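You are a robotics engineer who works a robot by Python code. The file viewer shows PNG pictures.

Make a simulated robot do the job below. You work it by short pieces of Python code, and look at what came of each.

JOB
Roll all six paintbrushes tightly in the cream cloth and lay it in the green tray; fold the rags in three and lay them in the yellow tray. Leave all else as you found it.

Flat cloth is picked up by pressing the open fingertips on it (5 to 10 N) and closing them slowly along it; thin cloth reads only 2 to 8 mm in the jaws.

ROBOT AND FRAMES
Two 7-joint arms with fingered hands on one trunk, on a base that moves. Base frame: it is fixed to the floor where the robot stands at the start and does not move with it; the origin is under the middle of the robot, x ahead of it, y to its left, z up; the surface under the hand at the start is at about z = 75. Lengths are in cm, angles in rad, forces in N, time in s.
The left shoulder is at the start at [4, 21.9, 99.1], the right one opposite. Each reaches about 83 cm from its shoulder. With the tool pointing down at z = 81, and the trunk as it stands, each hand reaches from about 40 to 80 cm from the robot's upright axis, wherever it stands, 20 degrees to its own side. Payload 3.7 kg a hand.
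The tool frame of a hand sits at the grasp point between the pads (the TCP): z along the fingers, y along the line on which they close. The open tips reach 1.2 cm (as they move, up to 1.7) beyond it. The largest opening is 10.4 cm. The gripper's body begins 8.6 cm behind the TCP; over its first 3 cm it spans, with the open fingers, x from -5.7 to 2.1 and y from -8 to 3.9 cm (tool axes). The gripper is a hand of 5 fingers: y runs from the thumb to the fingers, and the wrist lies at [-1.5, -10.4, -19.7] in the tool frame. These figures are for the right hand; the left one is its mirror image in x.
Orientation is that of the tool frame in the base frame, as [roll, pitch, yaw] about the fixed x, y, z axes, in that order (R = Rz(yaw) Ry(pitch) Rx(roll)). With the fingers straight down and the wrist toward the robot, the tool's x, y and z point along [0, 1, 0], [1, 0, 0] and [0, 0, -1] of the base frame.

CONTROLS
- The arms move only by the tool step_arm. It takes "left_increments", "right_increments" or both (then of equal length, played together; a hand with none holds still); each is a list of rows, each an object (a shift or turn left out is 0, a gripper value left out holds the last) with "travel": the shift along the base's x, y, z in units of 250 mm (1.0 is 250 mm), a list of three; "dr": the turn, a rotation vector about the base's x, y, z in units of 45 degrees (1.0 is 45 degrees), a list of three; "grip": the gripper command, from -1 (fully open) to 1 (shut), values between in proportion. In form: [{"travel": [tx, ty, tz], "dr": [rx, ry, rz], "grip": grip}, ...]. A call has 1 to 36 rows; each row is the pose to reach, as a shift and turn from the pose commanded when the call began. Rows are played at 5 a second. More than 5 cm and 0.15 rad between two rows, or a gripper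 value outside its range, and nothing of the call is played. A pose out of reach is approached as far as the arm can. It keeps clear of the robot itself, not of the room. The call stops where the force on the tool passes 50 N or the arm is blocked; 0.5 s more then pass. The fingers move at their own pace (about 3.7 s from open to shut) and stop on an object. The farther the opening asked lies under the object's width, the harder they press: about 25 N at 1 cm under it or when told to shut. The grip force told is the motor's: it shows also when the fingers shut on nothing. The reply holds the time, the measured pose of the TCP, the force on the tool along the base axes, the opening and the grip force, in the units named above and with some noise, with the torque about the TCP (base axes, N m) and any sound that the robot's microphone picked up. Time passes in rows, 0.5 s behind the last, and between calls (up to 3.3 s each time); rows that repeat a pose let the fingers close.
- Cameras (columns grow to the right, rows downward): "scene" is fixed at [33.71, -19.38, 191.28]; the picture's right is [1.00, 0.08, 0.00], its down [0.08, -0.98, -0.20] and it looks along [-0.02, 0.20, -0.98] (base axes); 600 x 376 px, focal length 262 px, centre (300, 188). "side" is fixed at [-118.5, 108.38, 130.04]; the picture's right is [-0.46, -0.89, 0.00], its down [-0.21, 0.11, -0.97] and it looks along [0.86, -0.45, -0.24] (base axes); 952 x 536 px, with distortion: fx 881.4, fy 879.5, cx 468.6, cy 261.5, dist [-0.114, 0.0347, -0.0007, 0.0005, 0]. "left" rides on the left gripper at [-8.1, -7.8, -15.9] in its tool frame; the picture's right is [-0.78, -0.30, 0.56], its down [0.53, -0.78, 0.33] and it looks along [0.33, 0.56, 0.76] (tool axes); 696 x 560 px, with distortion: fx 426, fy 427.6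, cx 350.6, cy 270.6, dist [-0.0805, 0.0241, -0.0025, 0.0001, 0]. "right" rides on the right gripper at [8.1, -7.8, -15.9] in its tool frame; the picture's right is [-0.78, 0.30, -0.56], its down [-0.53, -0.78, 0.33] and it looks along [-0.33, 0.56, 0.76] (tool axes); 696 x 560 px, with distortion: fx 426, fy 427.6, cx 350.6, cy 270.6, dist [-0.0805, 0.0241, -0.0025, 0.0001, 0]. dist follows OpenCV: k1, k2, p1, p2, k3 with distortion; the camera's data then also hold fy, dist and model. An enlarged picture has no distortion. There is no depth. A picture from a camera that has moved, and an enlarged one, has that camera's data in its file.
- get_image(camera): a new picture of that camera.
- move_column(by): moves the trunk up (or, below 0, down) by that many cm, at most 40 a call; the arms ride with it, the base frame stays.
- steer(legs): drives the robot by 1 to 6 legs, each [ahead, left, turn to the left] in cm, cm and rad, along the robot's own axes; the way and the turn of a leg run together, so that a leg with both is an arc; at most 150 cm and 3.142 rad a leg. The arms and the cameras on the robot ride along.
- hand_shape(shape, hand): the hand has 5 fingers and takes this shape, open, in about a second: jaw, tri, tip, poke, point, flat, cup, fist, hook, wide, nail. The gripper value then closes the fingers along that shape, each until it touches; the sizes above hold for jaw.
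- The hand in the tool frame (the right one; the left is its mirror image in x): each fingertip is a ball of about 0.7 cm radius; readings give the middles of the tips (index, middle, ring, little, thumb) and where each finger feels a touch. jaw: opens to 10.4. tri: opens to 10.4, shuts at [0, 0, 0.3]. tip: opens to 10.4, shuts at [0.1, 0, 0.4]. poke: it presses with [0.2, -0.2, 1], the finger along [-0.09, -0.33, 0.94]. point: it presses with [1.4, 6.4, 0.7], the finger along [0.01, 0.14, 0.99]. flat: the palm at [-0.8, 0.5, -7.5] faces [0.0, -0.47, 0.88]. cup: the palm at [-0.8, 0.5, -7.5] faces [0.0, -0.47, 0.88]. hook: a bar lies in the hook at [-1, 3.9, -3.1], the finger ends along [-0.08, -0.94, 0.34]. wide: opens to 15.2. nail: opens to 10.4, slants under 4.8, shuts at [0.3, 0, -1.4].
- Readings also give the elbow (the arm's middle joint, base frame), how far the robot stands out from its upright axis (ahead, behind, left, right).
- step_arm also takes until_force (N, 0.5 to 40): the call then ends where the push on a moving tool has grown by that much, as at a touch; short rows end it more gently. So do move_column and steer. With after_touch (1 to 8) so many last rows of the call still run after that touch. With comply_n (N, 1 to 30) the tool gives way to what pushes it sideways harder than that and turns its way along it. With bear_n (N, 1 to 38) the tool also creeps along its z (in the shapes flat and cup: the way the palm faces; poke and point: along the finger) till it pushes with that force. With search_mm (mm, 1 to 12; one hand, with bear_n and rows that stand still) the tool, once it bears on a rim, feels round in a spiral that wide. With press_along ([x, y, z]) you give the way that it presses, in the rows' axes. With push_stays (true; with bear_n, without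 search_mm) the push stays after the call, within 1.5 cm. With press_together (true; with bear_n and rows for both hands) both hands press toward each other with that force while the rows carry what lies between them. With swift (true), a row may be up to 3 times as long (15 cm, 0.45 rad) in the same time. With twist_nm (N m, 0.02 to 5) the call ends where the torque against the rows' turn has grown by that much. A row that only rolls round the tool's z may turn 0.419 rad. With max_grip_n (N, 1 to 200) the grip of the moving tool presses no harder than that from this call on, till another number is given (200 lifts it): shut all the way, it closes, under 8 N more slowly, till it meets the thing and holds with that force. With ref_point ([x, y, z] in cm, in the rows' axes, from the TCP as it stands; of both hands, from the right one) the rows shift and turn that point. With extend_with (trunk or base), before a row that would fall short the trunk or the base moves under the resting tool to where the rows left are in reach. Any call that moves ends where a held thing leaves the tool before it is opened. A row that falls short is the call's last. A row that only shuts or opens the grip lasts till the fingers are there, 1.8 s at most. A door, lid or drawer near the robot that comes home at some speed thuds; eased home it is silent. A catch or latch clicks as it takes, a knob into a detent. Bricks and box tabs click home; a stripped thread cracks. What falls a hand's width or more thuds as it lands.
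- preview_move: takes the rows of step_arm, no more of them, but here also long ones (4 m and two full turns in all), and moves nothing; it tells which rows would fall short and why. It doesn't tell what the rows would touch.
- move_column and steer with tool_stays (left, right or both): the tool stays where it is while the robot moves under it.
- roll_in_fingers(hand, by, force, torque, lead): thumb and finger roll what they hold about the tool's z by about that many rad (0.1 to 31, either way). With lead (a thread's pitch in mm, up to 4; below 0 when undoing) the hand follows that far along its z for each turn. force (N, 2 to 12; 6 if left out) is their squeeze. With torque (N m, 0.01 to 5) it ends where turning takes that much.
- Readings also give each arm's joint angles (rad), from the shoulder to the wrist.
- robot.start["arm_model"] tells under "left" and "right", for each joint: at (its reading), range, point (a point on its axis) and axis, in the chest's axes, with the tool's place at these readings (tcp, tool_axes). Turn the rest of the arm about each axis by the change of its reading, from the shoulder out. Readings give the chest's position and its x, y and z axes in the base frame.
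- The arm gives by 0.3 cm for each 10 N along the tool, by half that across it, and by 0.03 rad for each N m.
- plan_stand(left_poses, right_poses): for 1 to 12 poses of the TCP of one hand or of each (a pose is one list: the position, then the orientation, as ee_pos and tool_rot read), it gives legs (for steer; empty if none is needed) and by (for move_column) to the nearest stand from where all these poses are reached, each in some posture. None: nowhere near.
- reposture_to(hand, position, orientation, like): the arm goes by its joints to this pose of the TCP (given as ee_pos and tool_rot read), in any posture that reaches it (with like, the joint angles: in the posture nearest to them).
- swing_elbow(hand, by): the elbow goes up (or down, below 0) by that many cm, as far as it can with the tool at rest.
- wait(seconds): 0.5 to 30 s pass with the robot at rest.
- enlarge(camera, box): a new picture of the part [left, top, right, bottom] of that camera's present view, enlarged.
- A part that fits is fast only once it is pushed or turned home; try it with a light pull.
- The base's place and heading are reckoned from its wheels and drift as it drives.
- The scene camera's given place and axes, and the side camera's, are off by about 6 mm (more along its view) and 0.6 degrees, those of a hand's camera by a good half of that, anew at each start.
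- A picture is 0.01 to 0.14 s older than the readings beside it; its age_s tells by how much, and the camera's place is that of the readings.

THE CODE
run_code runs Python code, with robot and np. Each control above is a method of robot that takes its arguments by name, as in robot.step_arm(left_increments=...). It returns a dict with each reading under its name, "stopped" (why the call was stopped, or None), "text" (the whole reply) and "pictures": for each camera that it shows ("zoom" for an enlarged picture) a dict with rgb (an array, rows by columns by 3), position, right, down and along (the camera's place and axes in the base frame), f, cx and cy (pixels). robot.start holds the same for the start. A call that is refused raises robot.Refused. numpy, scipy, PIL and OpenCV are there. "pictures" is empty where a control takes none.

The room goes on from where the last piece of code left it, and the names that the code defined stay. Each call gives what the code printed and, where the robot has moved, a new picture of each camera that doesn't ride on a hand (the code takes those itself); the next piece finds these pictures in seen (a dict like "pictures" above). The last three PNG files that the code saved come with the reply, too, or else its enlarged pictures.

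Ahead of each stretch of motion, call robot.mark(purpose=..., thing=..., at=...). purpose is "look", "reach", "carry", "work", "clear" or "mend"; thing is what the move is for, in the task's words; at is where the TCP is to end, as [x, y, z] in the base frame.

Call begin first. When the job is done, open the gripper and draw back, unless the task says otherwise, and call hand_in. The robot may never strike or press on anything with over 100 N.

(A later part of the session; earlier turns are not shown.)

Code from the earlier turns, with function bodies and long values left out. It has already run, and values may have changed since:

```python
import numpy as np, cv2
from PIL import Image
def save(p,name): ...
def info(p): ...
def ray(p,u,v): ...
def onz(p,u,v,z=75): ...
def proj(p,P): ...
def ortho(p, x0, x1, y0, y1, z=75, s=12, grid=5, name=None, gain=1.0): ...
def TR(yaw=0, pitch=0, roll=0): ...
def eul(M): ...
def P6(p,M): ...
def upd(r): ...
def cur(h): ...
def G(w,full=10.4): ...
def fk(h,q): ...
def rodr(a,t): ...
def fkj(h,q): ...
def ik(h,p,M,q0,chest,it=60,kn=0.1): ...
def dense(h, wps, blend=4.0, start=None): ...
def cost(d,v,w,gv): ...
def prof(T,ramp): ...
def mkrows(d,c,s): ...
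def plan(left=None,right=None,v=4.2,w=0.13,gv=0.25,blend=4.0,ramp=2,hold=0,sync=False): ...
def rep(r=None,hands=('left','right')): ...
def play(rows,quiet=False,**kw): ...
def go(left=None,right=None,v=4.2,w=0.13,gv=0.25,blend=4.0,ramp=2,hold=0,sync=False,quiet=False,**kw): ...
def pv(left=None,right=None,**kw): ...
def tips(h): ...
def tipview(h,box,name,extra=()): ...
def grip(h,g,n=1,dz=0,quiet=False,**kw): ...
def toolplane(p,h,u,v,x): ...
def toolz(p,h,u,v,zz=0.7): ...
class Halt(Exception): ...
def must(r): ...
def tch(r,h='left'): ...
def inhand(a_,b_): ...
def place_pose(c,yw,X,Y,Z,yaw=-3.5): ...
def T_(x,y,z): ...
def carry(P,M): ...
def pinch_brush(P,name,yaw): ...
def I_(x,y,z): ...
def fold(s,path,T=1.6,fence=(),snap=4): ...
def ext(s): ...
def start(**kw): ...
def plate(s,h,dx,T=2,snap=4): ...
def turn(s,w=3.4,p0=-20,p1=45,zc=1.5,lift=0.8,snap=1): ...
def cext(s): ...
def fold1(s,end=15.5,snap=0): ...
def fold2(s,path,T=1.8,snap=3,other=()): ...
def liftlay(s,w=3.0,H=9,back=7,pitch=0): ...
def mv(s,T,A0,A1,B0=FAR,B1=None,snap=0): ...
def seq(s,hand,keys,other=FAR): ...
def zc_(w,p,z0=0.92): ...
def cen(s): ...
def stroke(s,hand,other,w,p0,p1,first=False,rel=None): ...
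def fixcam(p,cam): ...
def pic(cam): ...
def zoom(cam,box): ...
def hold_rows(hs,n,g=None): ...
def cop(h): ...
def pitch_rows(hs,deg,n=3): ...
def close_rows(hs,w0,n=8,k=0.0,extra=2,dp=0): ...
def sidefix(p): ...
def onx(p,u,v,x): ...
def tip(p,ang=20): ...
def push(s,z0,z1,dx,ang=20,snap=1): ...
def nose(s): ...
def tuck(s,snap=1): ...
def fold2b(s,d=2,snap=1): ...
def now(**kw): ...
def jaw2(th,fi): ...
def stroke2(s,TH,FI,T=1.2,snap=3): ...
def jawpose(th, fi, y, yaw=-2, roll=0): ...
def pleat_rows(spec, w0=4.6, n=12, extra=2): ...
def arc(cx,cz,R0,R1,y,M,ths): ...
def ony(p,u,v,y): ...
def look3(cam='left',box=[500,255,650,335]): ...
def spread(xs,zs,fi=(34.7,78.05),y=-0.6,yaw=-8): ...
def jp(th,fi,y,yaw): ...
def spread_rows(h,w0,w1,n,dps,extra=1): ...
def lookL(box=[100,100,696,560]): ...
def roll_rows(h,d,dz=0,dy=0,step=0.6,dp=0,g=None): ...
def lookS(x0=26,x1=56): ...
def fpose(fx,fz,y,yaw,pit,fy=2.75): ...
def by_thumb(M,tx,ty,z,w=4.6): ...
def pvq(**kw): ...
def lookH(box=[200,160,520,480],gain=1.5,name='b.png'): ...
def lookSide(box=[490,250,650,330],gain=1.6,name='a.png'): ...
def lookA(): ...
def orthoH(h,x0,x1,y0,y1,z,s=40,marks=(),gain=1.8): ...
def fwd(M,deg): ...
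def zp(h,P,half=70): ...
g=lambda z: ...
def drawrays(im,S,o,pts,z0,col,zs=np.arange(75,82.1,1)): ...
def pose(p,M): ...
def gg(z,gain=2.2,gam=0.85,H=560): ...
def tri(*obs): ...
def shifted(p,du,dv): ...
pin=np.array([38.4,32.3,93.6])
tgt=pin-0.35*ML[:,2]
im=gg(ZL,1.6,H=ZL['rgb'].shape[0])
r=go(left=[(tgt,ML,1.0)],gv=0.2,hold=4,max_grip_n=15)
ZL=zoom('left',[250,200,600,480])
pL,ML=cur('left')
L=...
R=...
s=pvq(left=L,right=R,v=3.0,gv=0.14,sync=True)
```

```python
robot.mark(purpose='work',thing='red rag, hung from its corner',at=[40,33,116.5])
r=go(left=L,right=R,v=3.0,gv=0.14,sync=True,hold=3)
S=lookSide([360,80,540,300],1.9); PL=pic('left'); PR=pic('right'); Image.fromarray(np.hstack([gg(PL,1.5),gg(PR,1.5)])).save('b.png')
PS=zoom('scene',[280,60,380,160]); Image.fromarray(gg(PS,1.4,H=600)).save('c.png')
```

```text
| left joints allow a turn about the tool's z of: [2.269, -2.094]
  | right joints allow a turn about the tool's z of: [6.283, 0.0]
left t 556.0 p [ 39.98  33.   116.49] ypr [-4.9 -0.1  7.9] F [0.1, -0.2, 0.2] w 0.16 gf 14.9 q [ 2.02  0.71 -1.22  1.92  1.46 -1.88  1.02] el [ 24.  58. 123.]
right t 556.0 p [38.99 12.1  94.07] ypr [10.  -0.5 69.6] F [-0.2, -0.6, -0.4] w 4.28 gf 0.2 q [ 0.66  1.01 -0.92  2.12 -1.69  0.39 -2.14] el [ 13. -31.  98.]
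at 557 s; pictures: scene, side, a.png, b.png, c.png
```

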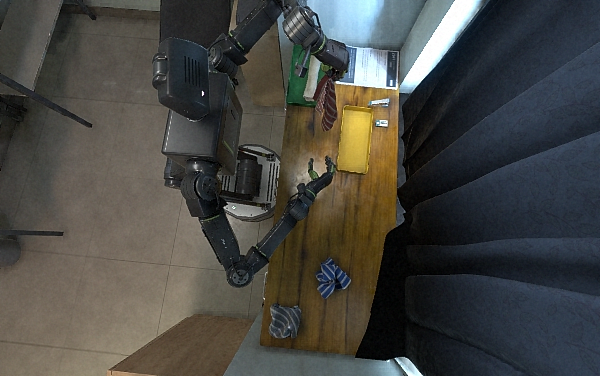

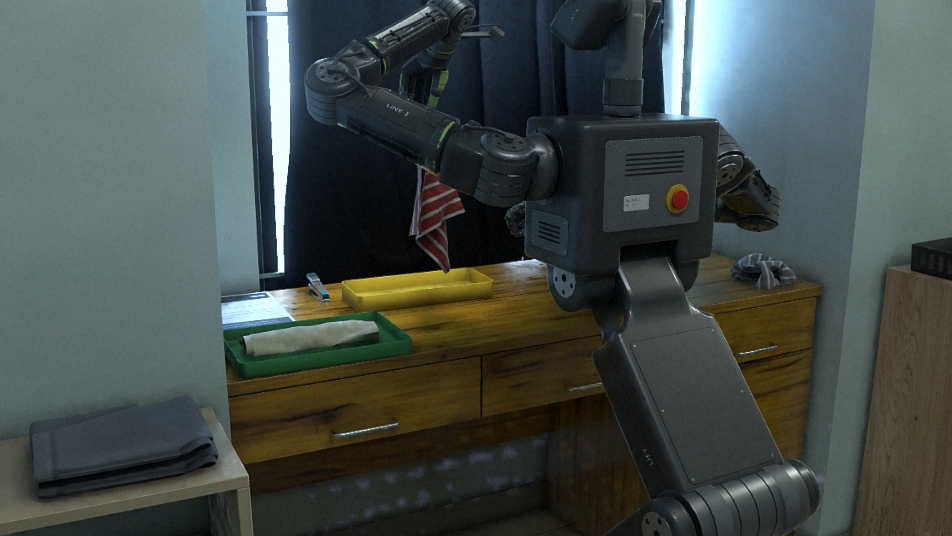

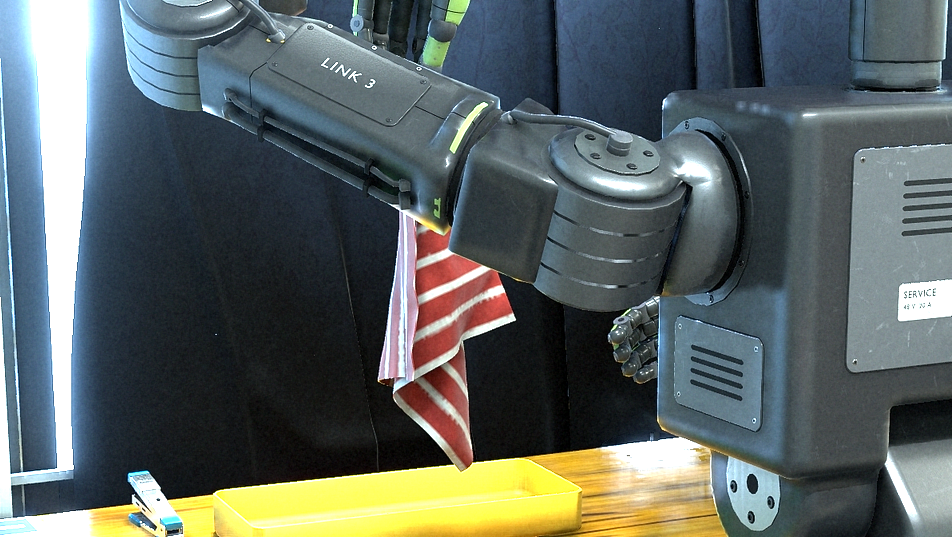

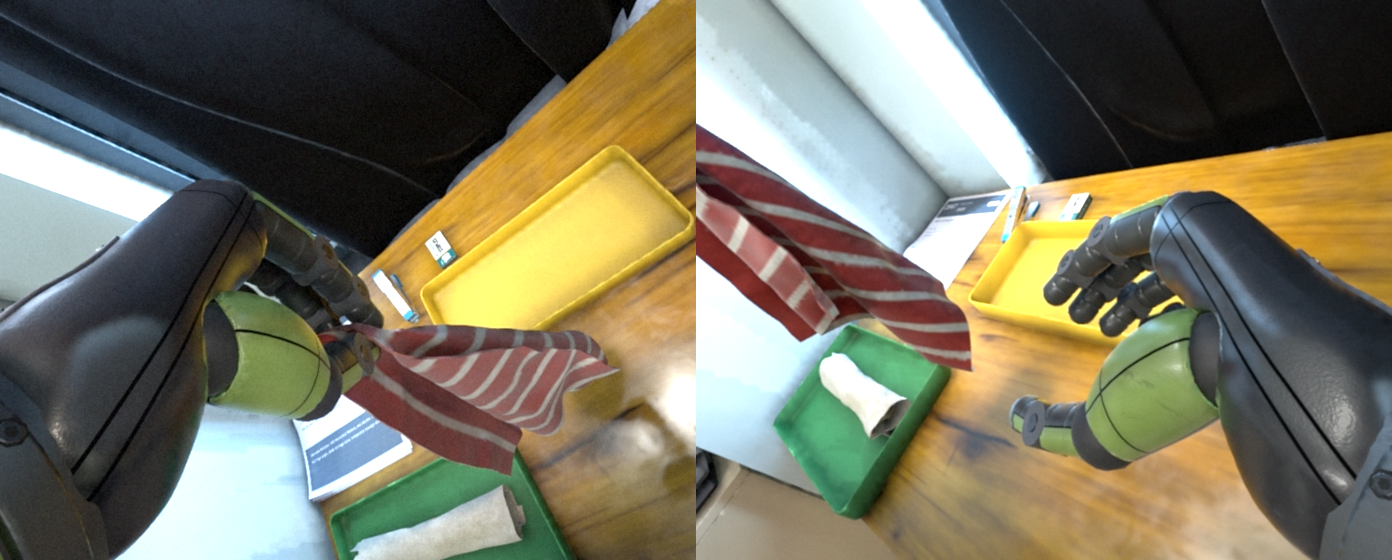

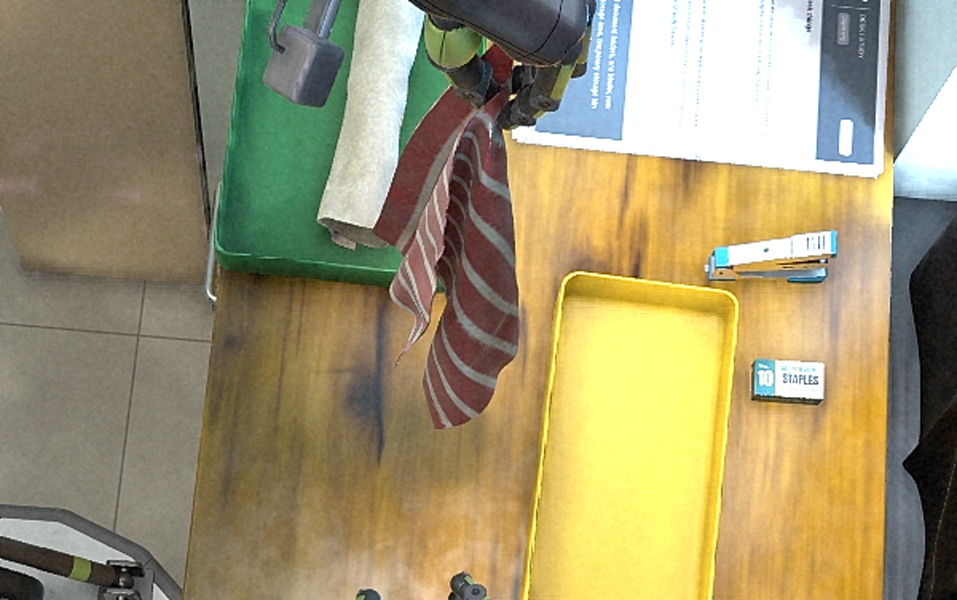

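```python
ZR=zoom('right',[0,150,290,384]); ZL=zoom('left',[380,290,640,500]); S=lookSide([395,160,485,280],1.9)
Image.fromarray(np.hstack([gg(ZR,1.6,H=ZR['rgb'].shape[0])[:560],gg(ZL,1.6,H=ZL['rgb'].shape[0])[:560]])).save('b.png'); print(ZR['rgb'].shape,ZL['rgb'].shape,S['rgb'].shape)
im=np.array(Image.open('a.png')); Image.fromarray(im).save('a.png')
```

```text
(562, 696, 3) (562, 696, 3) (537, 952, 3)
at 560 s; pictures: b.png, a.png
```

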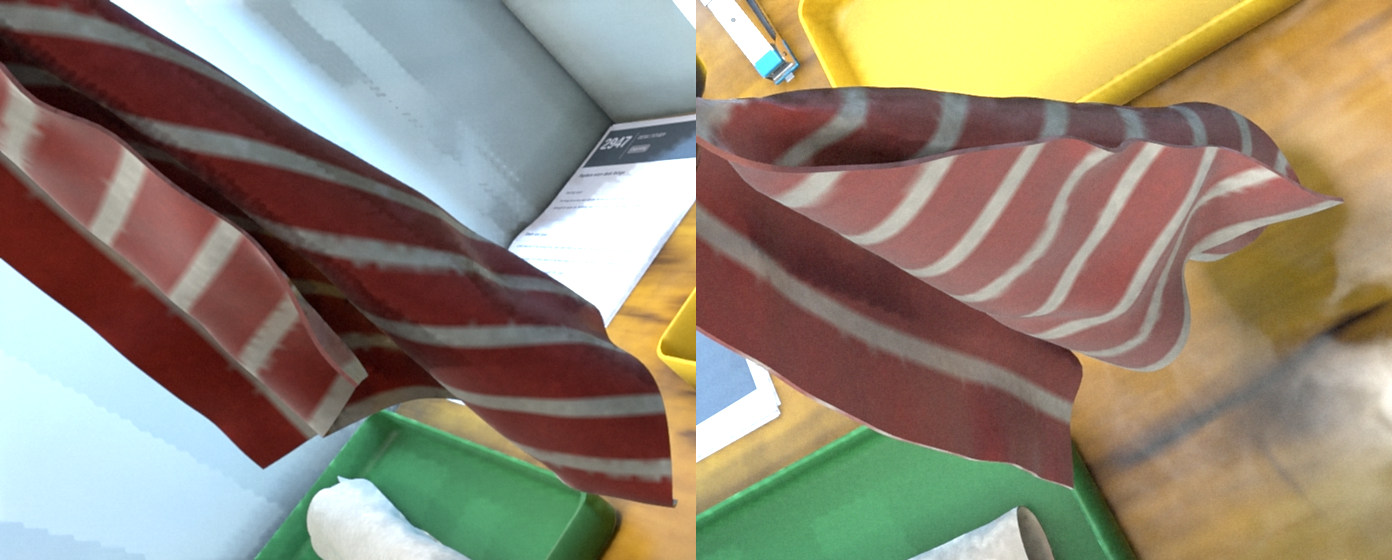

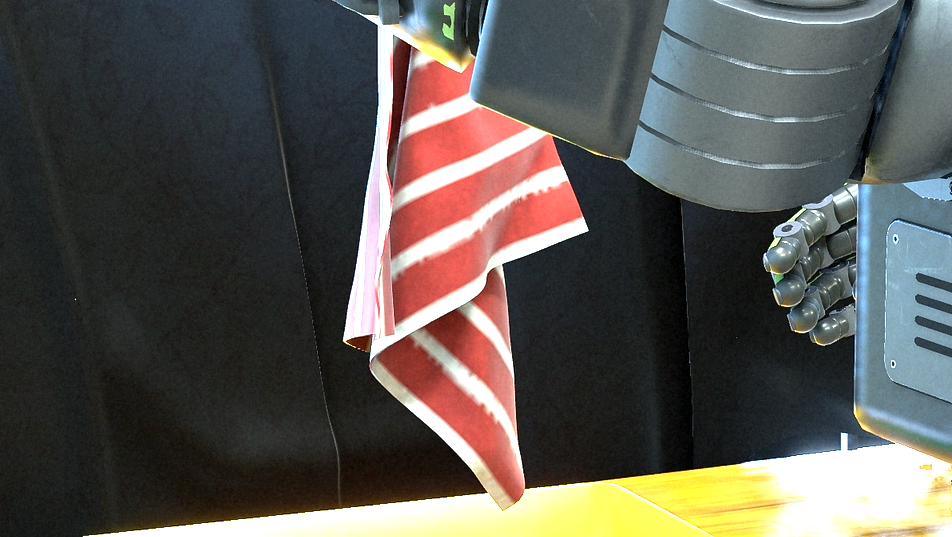

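```python
SL=shifted(S,-3.0,-1.0)
# side camera offset for the right arm from its fingertips
for t,(u,v) in zip(tips('right')[:4],[(778,258),(788,292),(805,318),(827,331)]): print((np.array([u,v])-proj(S,t)).round(1)/ (S['f']/881.4))
pts={}
for nm,s_,r_,l_ in [('B',(588,231),(367,378),(647,202)),('s1',(563,175),(290,298),(570,173)),('s2',(546,133),(232,228),(515,147)),('bot',(490,266),(322,436),(490,262))]:
    print(nm,'S+L',tri((SL,*s_),(ZL,*l_)),'S+R',tri((S,*s_),(ZR,*r_)),'L+R',tri((ZL,*l_),(ZR,*r_)))
```

```text
[-2.51  1.06]
[-2.29  1.82]
[-1.46  1.71]
[-1.5   1.59]
B S+L (array([36.32, 26.29, 97.43]), array([0.06, 0.06])) S+R (array([37.29, 26.55, 97.53]), array([0.03, 0.03])) L+R (array([36.75, 26.18, 97.64]), array([0.49, 0.49]))
s1 S+L (array([37.37, 27.03, 99.9 ]), array([0.06, 0.06])) S+R (array([ 37.96,  27.5 , 100.13]), array([0.08, 0.08])) L+R (array([ 37.57,  26.9 , 100.32]), array([0.31, 0.31]))
s2 S+L (array([ 38.17,  27.46, 101.73]), array([0.08, 0.08])) S+R (array([ 38.61,  28.05, 102.13]), array([0.2, 0.2])) L+R (array([ 38.23,  27.26, 102.41]), array([0.27, 0.27]))
bot S+L (array([37.29, 30.75, 96.04]), array([0.09, 0.09])) S+R (array([36.07, 31.89, 96.11]), array([0.5, 0.5])) L+R (array([36.5 , 30.63, 96.18]), array([0.71, 0.71]))
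at 560 s; pictures: none, as the robot has not moved
```

```python
print(onx(S,505,280,41).round(1),onx(S,505,280,43).round(1))
MR=fwd(TR(0,0,73),8); pinR=np.array([38.05,28.75,99.75]); tgtR=pinR-0.35*MR[:,2]
R=[(tgtR-4.5*MR[:,2],MR,G(2.8))]
s=pvq(right=R+[(tgtR,MR,None)],v=2.0); print(s)
robot.mark(purpose='reach',thing='red rag, second corner',at=list(tgtR))
if 'every row' in s: r=go(right=R,v=2.2,w=0.14)
ZR=zoom('right',[96,180,446,460]); im=gg(ZR,1.7,H=ZR['rgb'].shape[0])
for P in [pinR,np.array([37.2,26.15,97.6]),pinR+2.1*MR[:,1],pinR-2.1*MR[:,1]]:
    u,v=proj(ZR,P); cv2.circle(im,(int(u),int(v)),6,(0,255,255),1)
ZL=zoom('left',[380,230,696,485]); il=gg(ZL,1.6,H=ZL['rgb'].shape[0]); Image.fromarray(np.hstack([im[:555],il[:555]])).save('b.png'); S=lookSide([395,160,505,280],1.9)
```

```text
[41.  28.9 94.8] [43.  27.9 94.4]
12 rows: every row is in reach
  | right joints allow a turn about the tool's z of: [5.236, -2.793]
right t 563.1 p [ 38.25  24.07 101.04] ypr [ 0.2  8.4 73.4] F [-0.1, -1.0, -0.1] w 2.99 gf 0.0 q [ 0.72  0.5  -0.82  2.27 -2.5   1.   -1.25] el [ 21. -19.  91.]
at 563 s; pictures: scene, side, b.png, a.png
```

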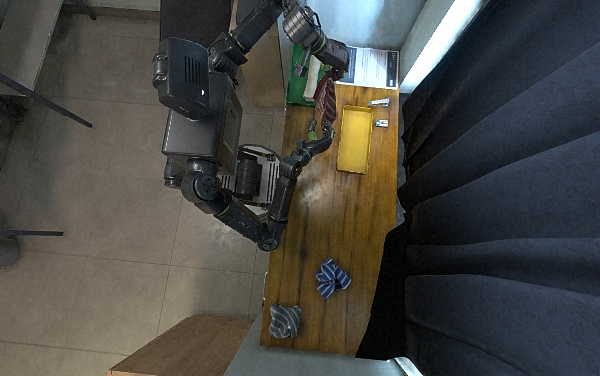

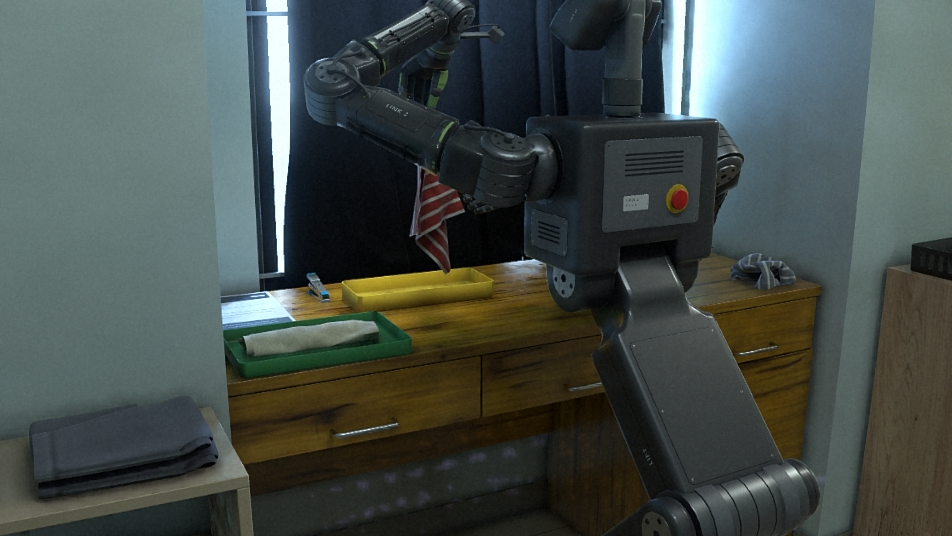

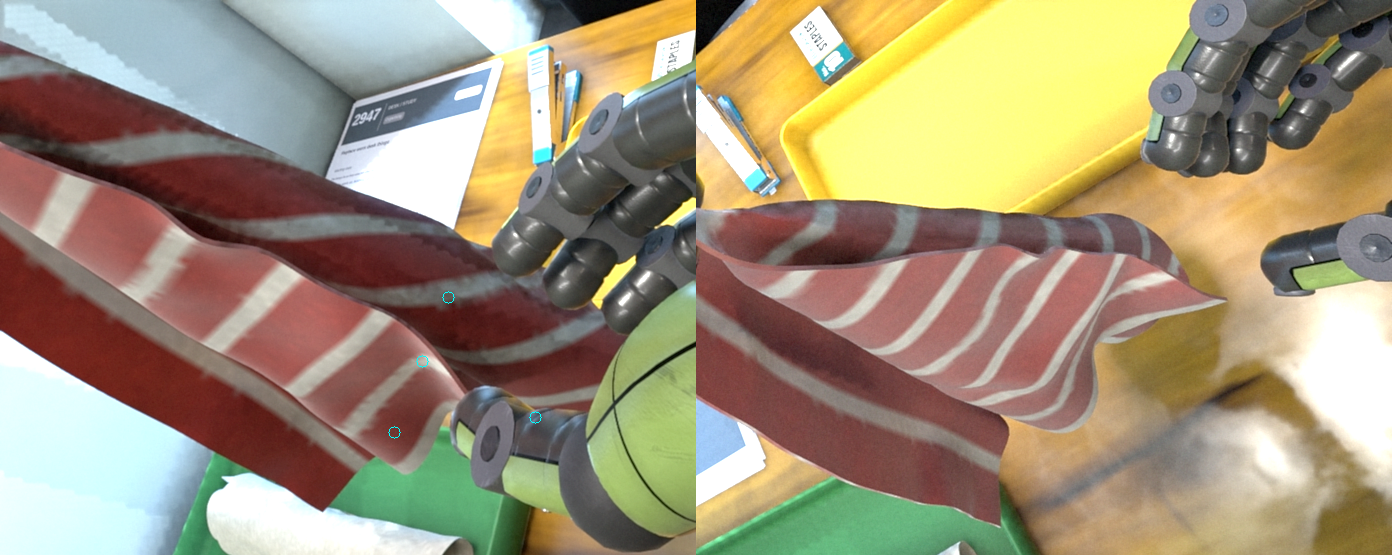

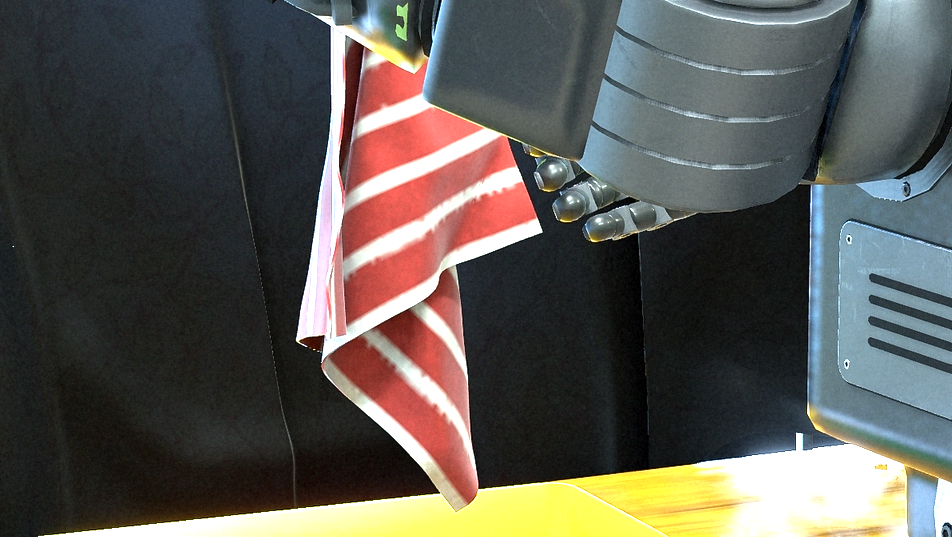

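```python
r=go(right=[(tgtR+[0.1,-0.1,0],MR,G(2.4))],v=1.2,quiet=True)
r=go(right=[(tgtR+[0.1,-0.1,0],MR,1.0)],gv=0.2,hold=4,max_grip_n=15); tch(r,'right')
ZR=zoom('right',[146,180,496,460]); ZL=zoom('left',[380,230,696,485]); Image.fromarray(np.hstack([gg(ZR,1.7),gg(ZL,1.6)])).save('b.png')
pL,ML=cur('left'); pR,MR=cur('right'); print('pinch distance',np.linalg.norm(pL-pR))
```

```text
| right joints allow a turn about the tool's z of: [4.014, -2.793]
right t 567.7 p [38.18 28.26 99.82] ypr [-0.4  7.9 72.7] F [0.0, -0.8, -0.2] w 0.0 gf 14.7 q [ 0.72  0.36 -0.9   2.21 -2.65  1.04 -1.22] el [ 22. -15.  90.]
  tips [[0.43, 0.37, 0.41], [-1.22, 0.21, 0.42], [-2.78, -0.05, 0.07], [-4.38, 0.24, -1.27], [-0.15, -0.56, 0.4]] touch None
pinch distance 17.424586078297526
at 568 s; pictures: scene, side, b.png
```

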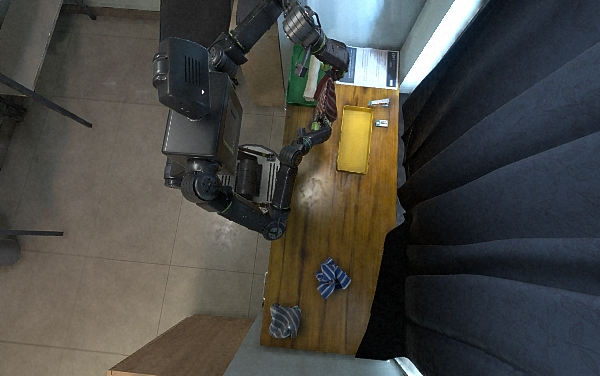

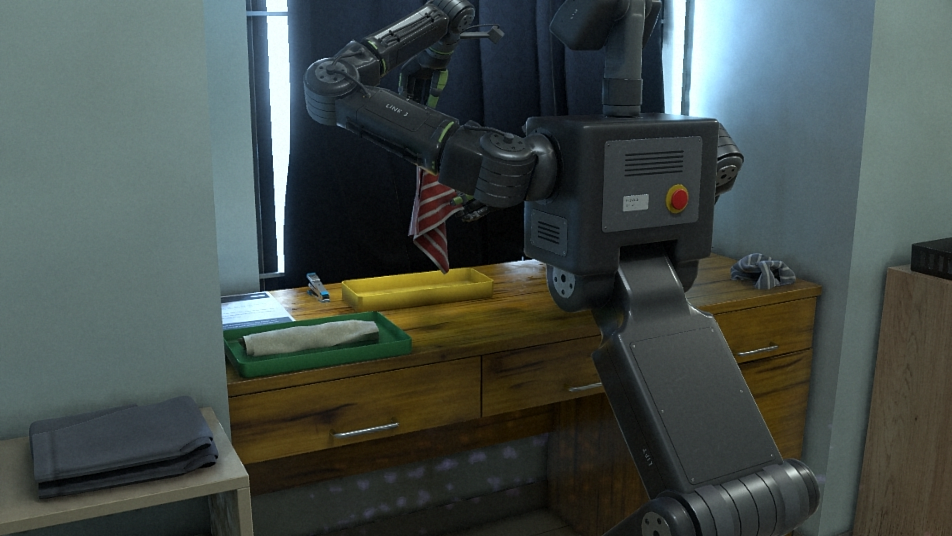

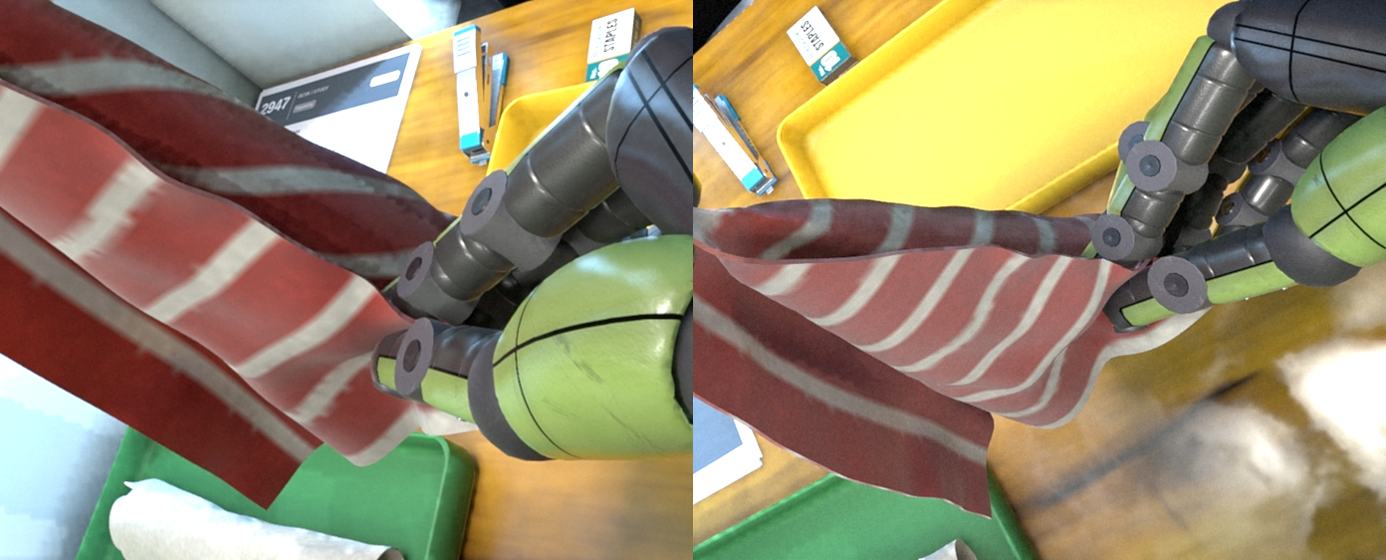

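```python
L=[(np.array([41.5,36.0,112.5]),TR(-9,0,6),None),(np.array([44.0,38.0,108.0]),TR(-12,0,2),None)]
R=[(np.array([40.5,22.5,101.5]),TR(4,4,42),None),(np.array([43.5,19.8,108.2]),TR(8,0,10),None)]
s=pvq(left=L,right=R,v=2.0,sync=True); print(s)
robot.mark(purpose='work',thing='red rag, spread between the hands',at=[44,38,108])
if 'every row' in s: r=go(left=L,right=R,v=2.0,w=0.12,sync=True,hold=3)
S=lookSide([360,110,540,300],1.9); PL=pic('left'); PR=pic('right'); Image.fromarray(np.hstack([gg(PL,1.5),gg(PR,1.5)])).save('b.png')
PS=zoom('scene',[285,60,395,180]); Image.fromarray(gg(PS,1.4,H=700)).save('c.png')
```

```text
11 rows: every row is in reach
  | left joints allow a turn about the tool's z of: [2.618, -2.618]
  | right joints allow a turn about the tool's z of: [1.92, -0.873]
left t 571.4 p [ 43.96  37.88 108.06] ypr [-12.2  -0.1   2.4] F [0.1, -0.1, 0.3] w 0.16 gf 15.1 q [ 1.82  0.97 -1.3   1.99  1.4  -1.53  0.79] el [ 20.  64. 117.]
right t 571.4 p [ 43.52  19.9  108.19] ypr [ 8.   0.1 10.1] F [0.3, 0.0, 0.0] w 0.0 gf 15.0 q [ 1.61  0.29 -1.06  1.81 -2.02  1.74 -1.86] el [ 32. -12. 113.]
at 572 s; pictures: scene, side, a.png, b.png, c.png
```

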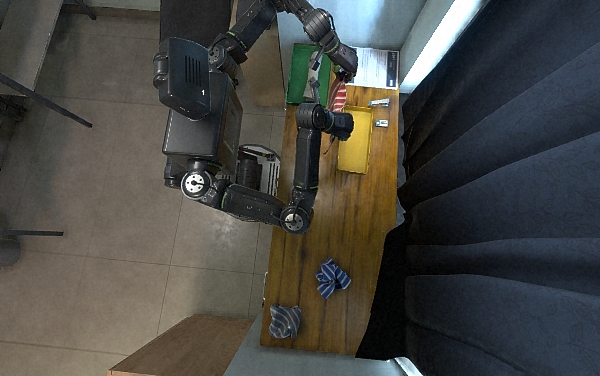

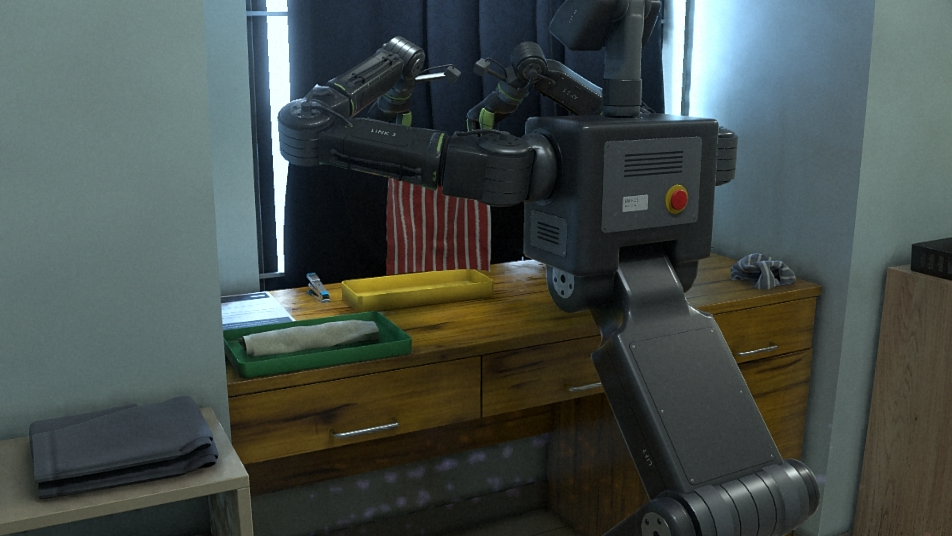

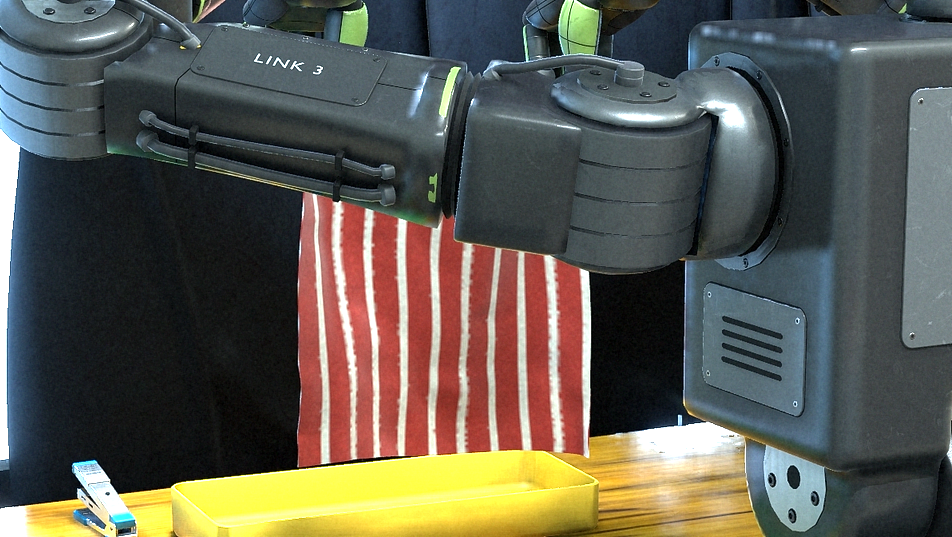

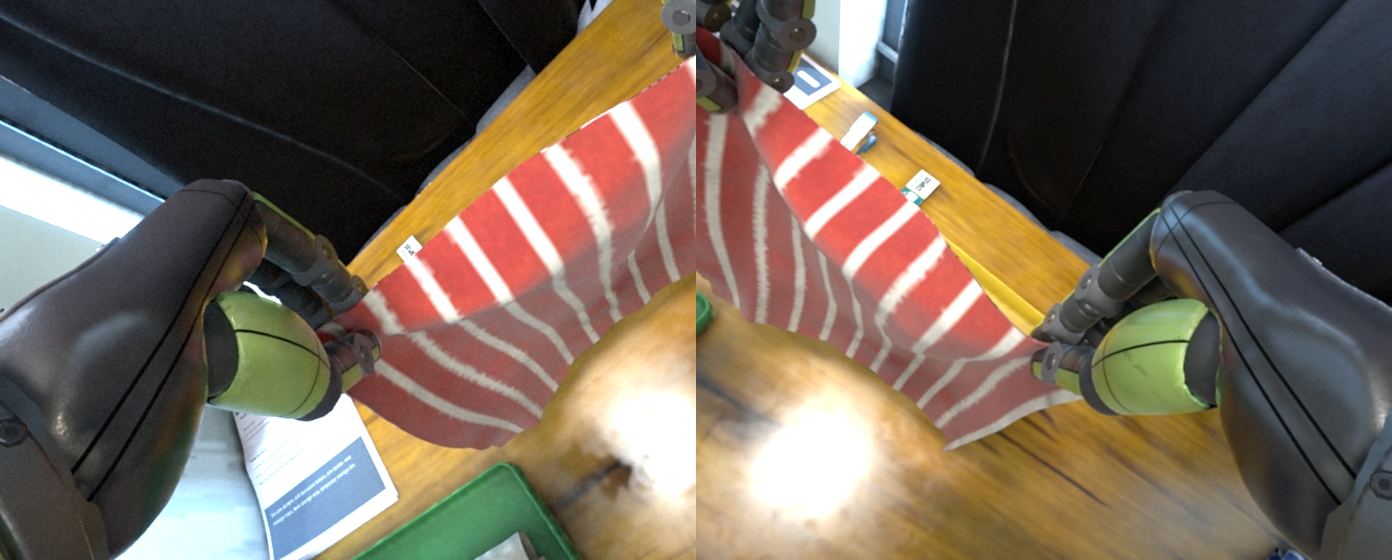

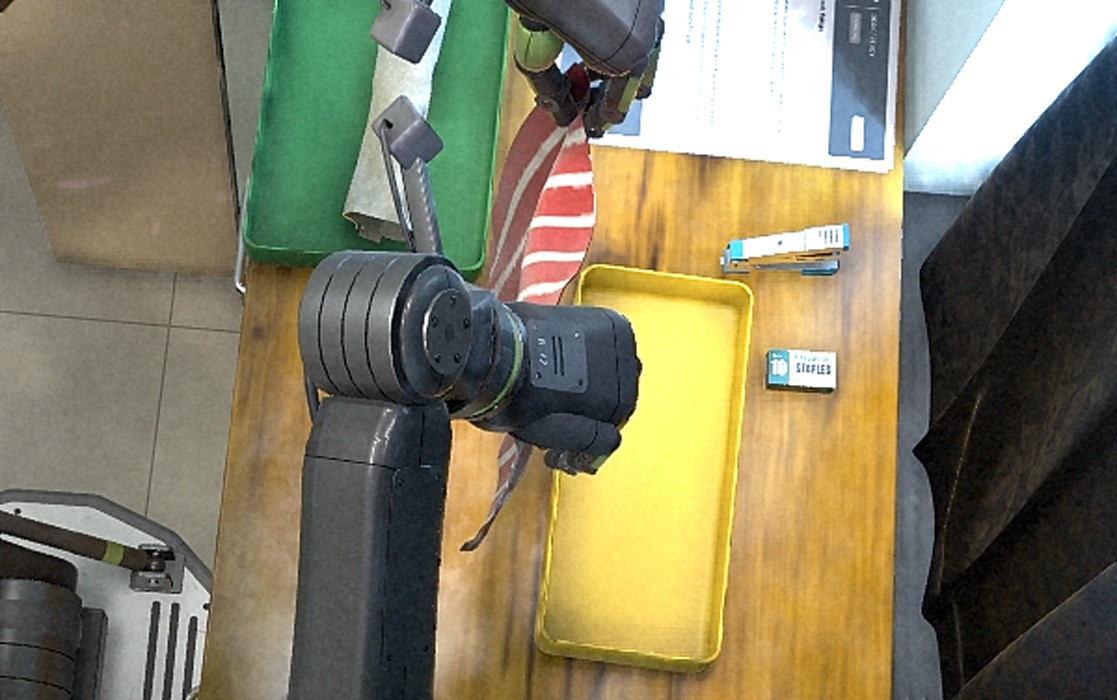

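```python
SM=shifted(S,-2.5,0.3)
print('bl',tri((SM,298,467),(PS,487*376/700,300*376/700)))
print('br',tri((SM,590,457),(PS,462*376/700,549*376/700)), tri((SM,590,457),(PR,945-696,450)))
for x in (42,44,46): print(x,[onx(SM,u,v,x).round(1) for u,v in [(298,467),(440,455),(590,457),(300,260),(592,300)]])
print(PS['rgb'].shape)
pS=zoom('scene',[325,95,395,185])
a=ortho(pS,44,68,8,50,z=78.8,s=20,grid=2,gain=1.0); Image.fromarray(a).save('a.png')
a=ortho(PL,40,70,8,60,z=78.6,s=14,grid=2,gain=1.3); b=ortho(PR,40,70,8,60,z=78.8,s=14,grid=2,gain=1.3); Image.fromarray(np.hstack([a,b])).save('b.png')
```

```text
bl (array([42.27, 39.83, 83.88]), array([1.63, 1.63]))
br (array([40.75, 18.16, 83.23]), array([0.21, 0.21])) (array([41.45, 17.86, 82.96]), array([0.28, 0.28]))
42 [array([42. , 41.5, 84.9]), array([42. , 30.1, 84.4]), array([42. , 17.2, 82.8]), array([ 42.,  41., 100.]), array([42. , 17.2, 95. ])]
44 [array([44. , 40.7, 84.3]), array([44. , 29.1, 83.9]), array([44. , 16.1, 82.2]), array([44. , 40.2, 99.6]), array([44. , 16. , 94.6])]
46 [array([46. , 39.8, 83.8]), array([46. , 28.1, 83.3]), array([46. , 15. , 81.6]), array([46. , 39.4, 99.3]), array([46. , 14.9, 94.2])]
(376, 600, 3)
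at 572 s; pictures: a.png, b.png
```

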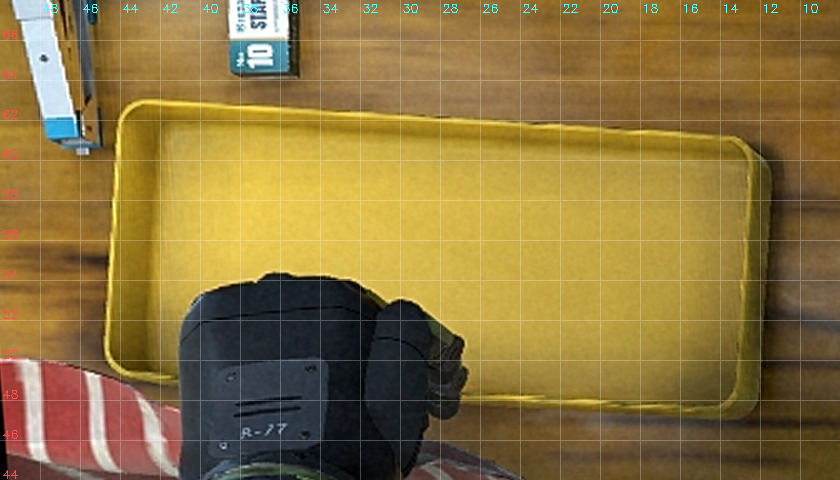

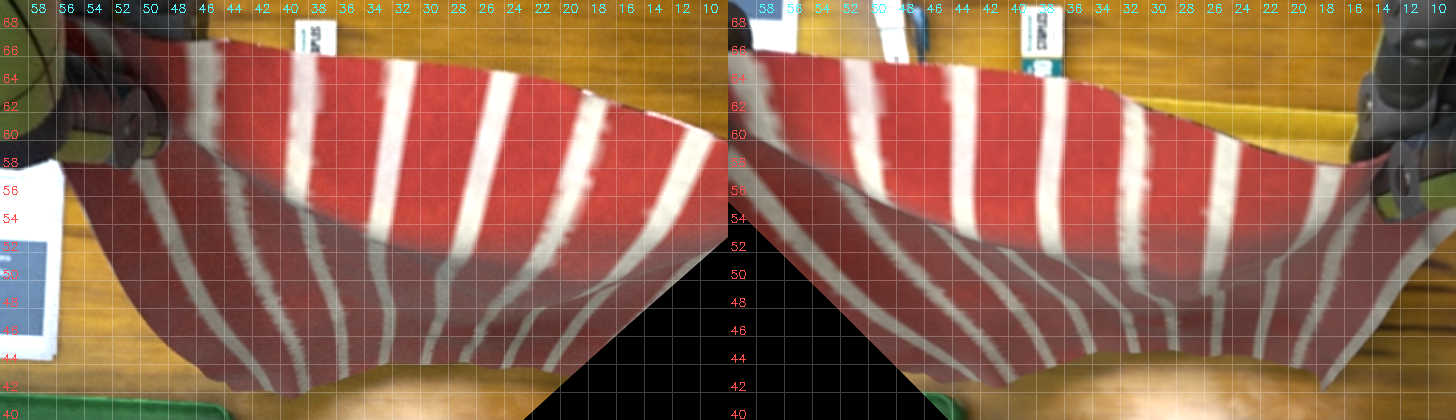

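```python
import time
def simfold(path,c=2.0,L=24.1,mu_f=0.3,mu_c=0.7,th=0.3,speed=9.0,wall=(48.6,62.0,3.6),floor=0.0,snap=(),ky=None):
    # path: rows (x,z,pitch deg); z over the floor
    N=32; ds=L/N; g0=981.; EI=g0*c**3; m=ds; dt=3e-4
    path=np.array(path,float); seg=np.linalg.norm(np.diff(path[:,:2],axis=0),axis=1)+1e-6; T=np.r_[0,np.cumsum(seg)]/speed
    P=np.stack([np.full(N+1,path[0,0]),path[0,1]-L+ds*np.arange(N+1)],1); V=np.zeros_like(P)
    ks=m*(0.9/dt)**2*0.55; kc=m*(0.35/dt)**2; th0=np.zeros(N-1)
    I,J=np.meshgrid(np.arange(N+1),np.arange(N),indexing='ij'); far=(J>I+1)|(J<I-2)
    out=[]; nst=int((T[-1]+0.6)/dt); ii=jj=None; si=0; snapT=[T[k] for k in snap]
    for n in range(nst):
        t=n*dt
        if n%10==0:
            hx,hz,hp=[np.interp(t,T,path[:,k]) for k in range(3)]; hx2,hz2=[np.interp(t+10*dt,T,path[:,k]) for k in range(2)]
            vh=np.array([hx2-hx,hz2-hz])/(10*dt); a=np.radians(hp); top=np.array([hx,hz]); d=np.array([np.sin(a),np.cos(a)])
            P[N]=top; P[N-1]=top-ds*d
        if n%40==0:
            mid=(P[1:]+P[:-1])/2; D=np.linalg.norm(P[:,None]-mid[None],axis=2); ii,jj=np.nonzero(far&(D<0.9))
        E=P[1:]-P[:-1]; l=np.hypot(E[:,0],E[:,1]); U=E/l[:,None]; Nn=np.stack([-U[:,1],U[:,0]],1)
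        dV=V[1:]-V[:-1]; f=(ks*(l-ds)+m*150*(dV*U).sum(1))[:,None]*U
        ang=np.arctan2(U[:-1,0]*U[1:,1]-U[:-1,1]*U[1:,0],(U[:-1]*U[1:]).sum(1))
        if ky: th0=np.clip(th0,ang-ky*ds,ang+ky*ds)
        om=(dV*Nn).sum(1)/l; Mo=np.zeros(N+1); Mo[1:-1]=EI/ds*((ang-th0)+0.002*(om[1:]-om[:-1]))
        f+=((Mo[:-1]-Mo[1:])/l)[:,None]*Nn
        F=np.zeros_like(P); F[:-1]+=f; F[1:]-=f; F[:,1]-=m*g0; F-=m*9*V
        pen=np.maximum(floor+th/2-P[:,1],0); fn=np.maximum(kc*pen-(pen>0)*m*300*V[:,1],0); F[:,1]+=fn; F[:,0]-=np.clip(m*1500*V[:,0],-mu_f*fn,mu_f*fn)
        if wall:
            low=P[:,1]<wall[2]; F[:,0]+=kc*low*(np.clip(wall[0]+th/2-P[:,0],0,0.3)-np.clip(P[:,0]-wall[1]+th/2,0,0.3))*0.3
        if len(ii):
            w=P[ii]-P[jj]; s=(w*U[jj]).sum(1)/l[jj]; dn=(w*Nn[jj]).sum(1); ok=(s>=0)&(s<1)&(np.abs(dn)<th)
            if ok.any():
                i_,j_,s_,dn_=ii[ok],jj[ok],s[ok],dn[ok]; nn=Nn[j_]*np.sign(dn_)[:,None]; vr=V[i_]-(1-s_)[:,None]*V[j_]-s_[:,None]*V[j_+1]
                fn=np.maximum(0.3*kc*(th-np.abs(dn_))-m*100*(vr*nn).sum(1),0); ft=-np.clip(m*400*(vr*U[j_]).sum(1),-mu_c*fn,mu_c*fn)
                ff=fn[:,None]*nn+ft[:,None]*U[j_]; np.add.at(F,i_,ff); np.add.at(F,j_,-(1-s_)[:,None]*ff); np.add.at(F,j_+1,-s_[:,None]*ff)
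        V+=F/m*dt; V[N-1:]=vh; P+=V*dt
        if si<len(snapT) and t>=snapT[si]: out.append(P.copy()); si+=1
    out.append(P.copy()); return out
def layers(P):
    x=P[:,0]; ds=np.linalg.norm(P[1]-P[0]); i1=np.argmax(x[:20]); i2=i1+np.argmin(x[i1:]); return dict(edge0=round(x[0],1),f1=round(x[i1],1),f2=round(x[i2],1),end=round(x[-1],1),s1=round(i1*ds,1),s2=round((i2-i1)*ds,1),s3=round((len(x)-1-i2)*ds+1.6,1))
def drawsims(sims,name='a.png',s=14):
    W=int(26*s); H=int(28*s); im=np.full((H,W*len(sims),3),255,np.uint8)
    for k,(snaps,path) in enumerate(sims):
        T_=lambda P:np.stack([(np.asarray(P)[:,0]-43)*s+k*W,H-10-np.asarray(P)[:,1]*s],1).astype(np.int32)
        cv2.polylines(im,[T_([[48.6,3.6],[48.6,0],[62,0],[62,3.6]])],False,(200,160,0),2); cv2.polylines(im,[T_(path)],False,(0,180,0),1)
        for j,P in enumerate(snaps): cv2.polylines(im,[T_(P)],False,(200,0,0) if j==len(snaps)-1 else (120,120,220),2 if j==len(snaps)-1 else 1,cv2.LINE_AA)
    Image.fromarray(im).save(name)
path=[(51,24.3,0),(53,23.6,0),(60.5,17.0,0),(60.5,16.0,0),(56,15.0,0),(49.5,9.3,0),(50,8.3,0),(54,7,15),(57.8,2.6,30)]
t0=time.time(); sims=[]
for c in (1.5,2.2):
    o=simfold(path,c=c,snap=(2,3,4,5,6,7)); sims.append((o,path)); print(c,layers(o[-1]),time.time()-t0)
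drawsims(sims)
```

```text
1.5 {'edge0': np.float64(50.8), 'f1': np.float64(58.9), 'f2': np.float64(51.5), 'end': np.float64(57.8), 's1': np.float64(8.3), 's2': np.float64(8.3), 's3': np.float64(9.1)} 1.3179936408996582
2.2 {'edge0': np.float64(50.7), 'f1': np.float64(60.0), 'f2': np.float64(52.9), 'end': np.float64(57.8), 's1': np.float64(9.8), 's2': np.float64(8.3), 's3': np.float64(7.6)} 2.56418514251709
at 572 s; pictures: a.png
```

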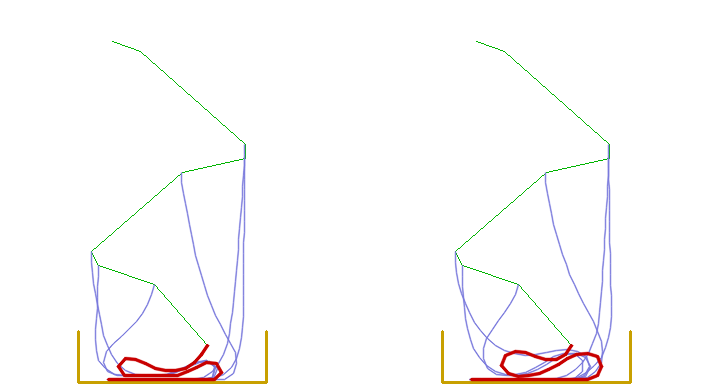

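```python
L=[(np.array([51.3,38.6,105.0]),TR(-13,0,2),None),(np.array([51.8,38.6,100.4]),TR(-13,0,2),None)]
R=[(np.array([51.0,19.3,106.2]),TR(6,0,8),None),(np.array([51.5,19.3,101.6]),TR(6,0,8),None)]
L2=[(np.array([61.0,38.2,91.0]),TR(-13,0,2),None),(np.array([50.0,38.6,83.0]),TR(-13,0,2),None),(np.array([57.5,38.4,78.5]),TR(-13,10,2),None)]
R2=[(np.array([60.8,18.9,92.0]),TR(6,0,8),None),(np.array([49.7,19.3,84.0]),TR(6,0,8),None),(np.array([58.0,19.1,78.5]),TR(6,10,8),None)]
s=pvq(left=L+L2,right=R+R2,v=3.0,sync=True); print(s)
robot.mark(purpose='carry',thing='red rag over the yellow tray',at=[51.8,38.6,100.4])
if 'every row' in s: r=go(left=L,right=R,v=1.6,blend=3,sync=True,hold=2)
S=lookSide([335,185,515,325],1.5); PL=pic('left'); PR=pic('right'); Image.fromarray(np.hstack([gg(PL,1.3),gg(PR,1.3)])).save('b.png')
a=ortho(PL,42,66,8,50,z=78.6,s=16,grid=1,gain=1.3); b=ortho(PR,42,66,8,50,z=78.8,s=16,grid=1,gain=1.3); Image.fromarray(np.hstack([a,b])).save('c.png')
```

```text
17 rows: every row is in reach
  | left joints allow a turn about the tool's z of: [2.094, -2.618]
  | right joints allow a turn about the tool's z of: [1.745, -0.698]
left t 575.5 p [ 51.82  38.56 100.37] ypr [-12.8   0.1   1.7] F [0.0, -0.4, 0.5] w 0.16 gf 14.9 q [ 1.63  0.9  -1.36  1.78  1.24 -1.32  0.66] el [ 22.  63. 113.]
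right t 575.5 p [ 51.53  19.2  101.67] ypr [6.2 0.1 8.2] F [0.3, 0.1, 0.4] w 0.0 gf 15.4 q [ 1.51  0.27 -1.16  1.59 -2.17  1.56 -2.02] el [ 32. -12. 110.]
at 576 s; pictures: scene, side, a.png, b.png, c.png
```

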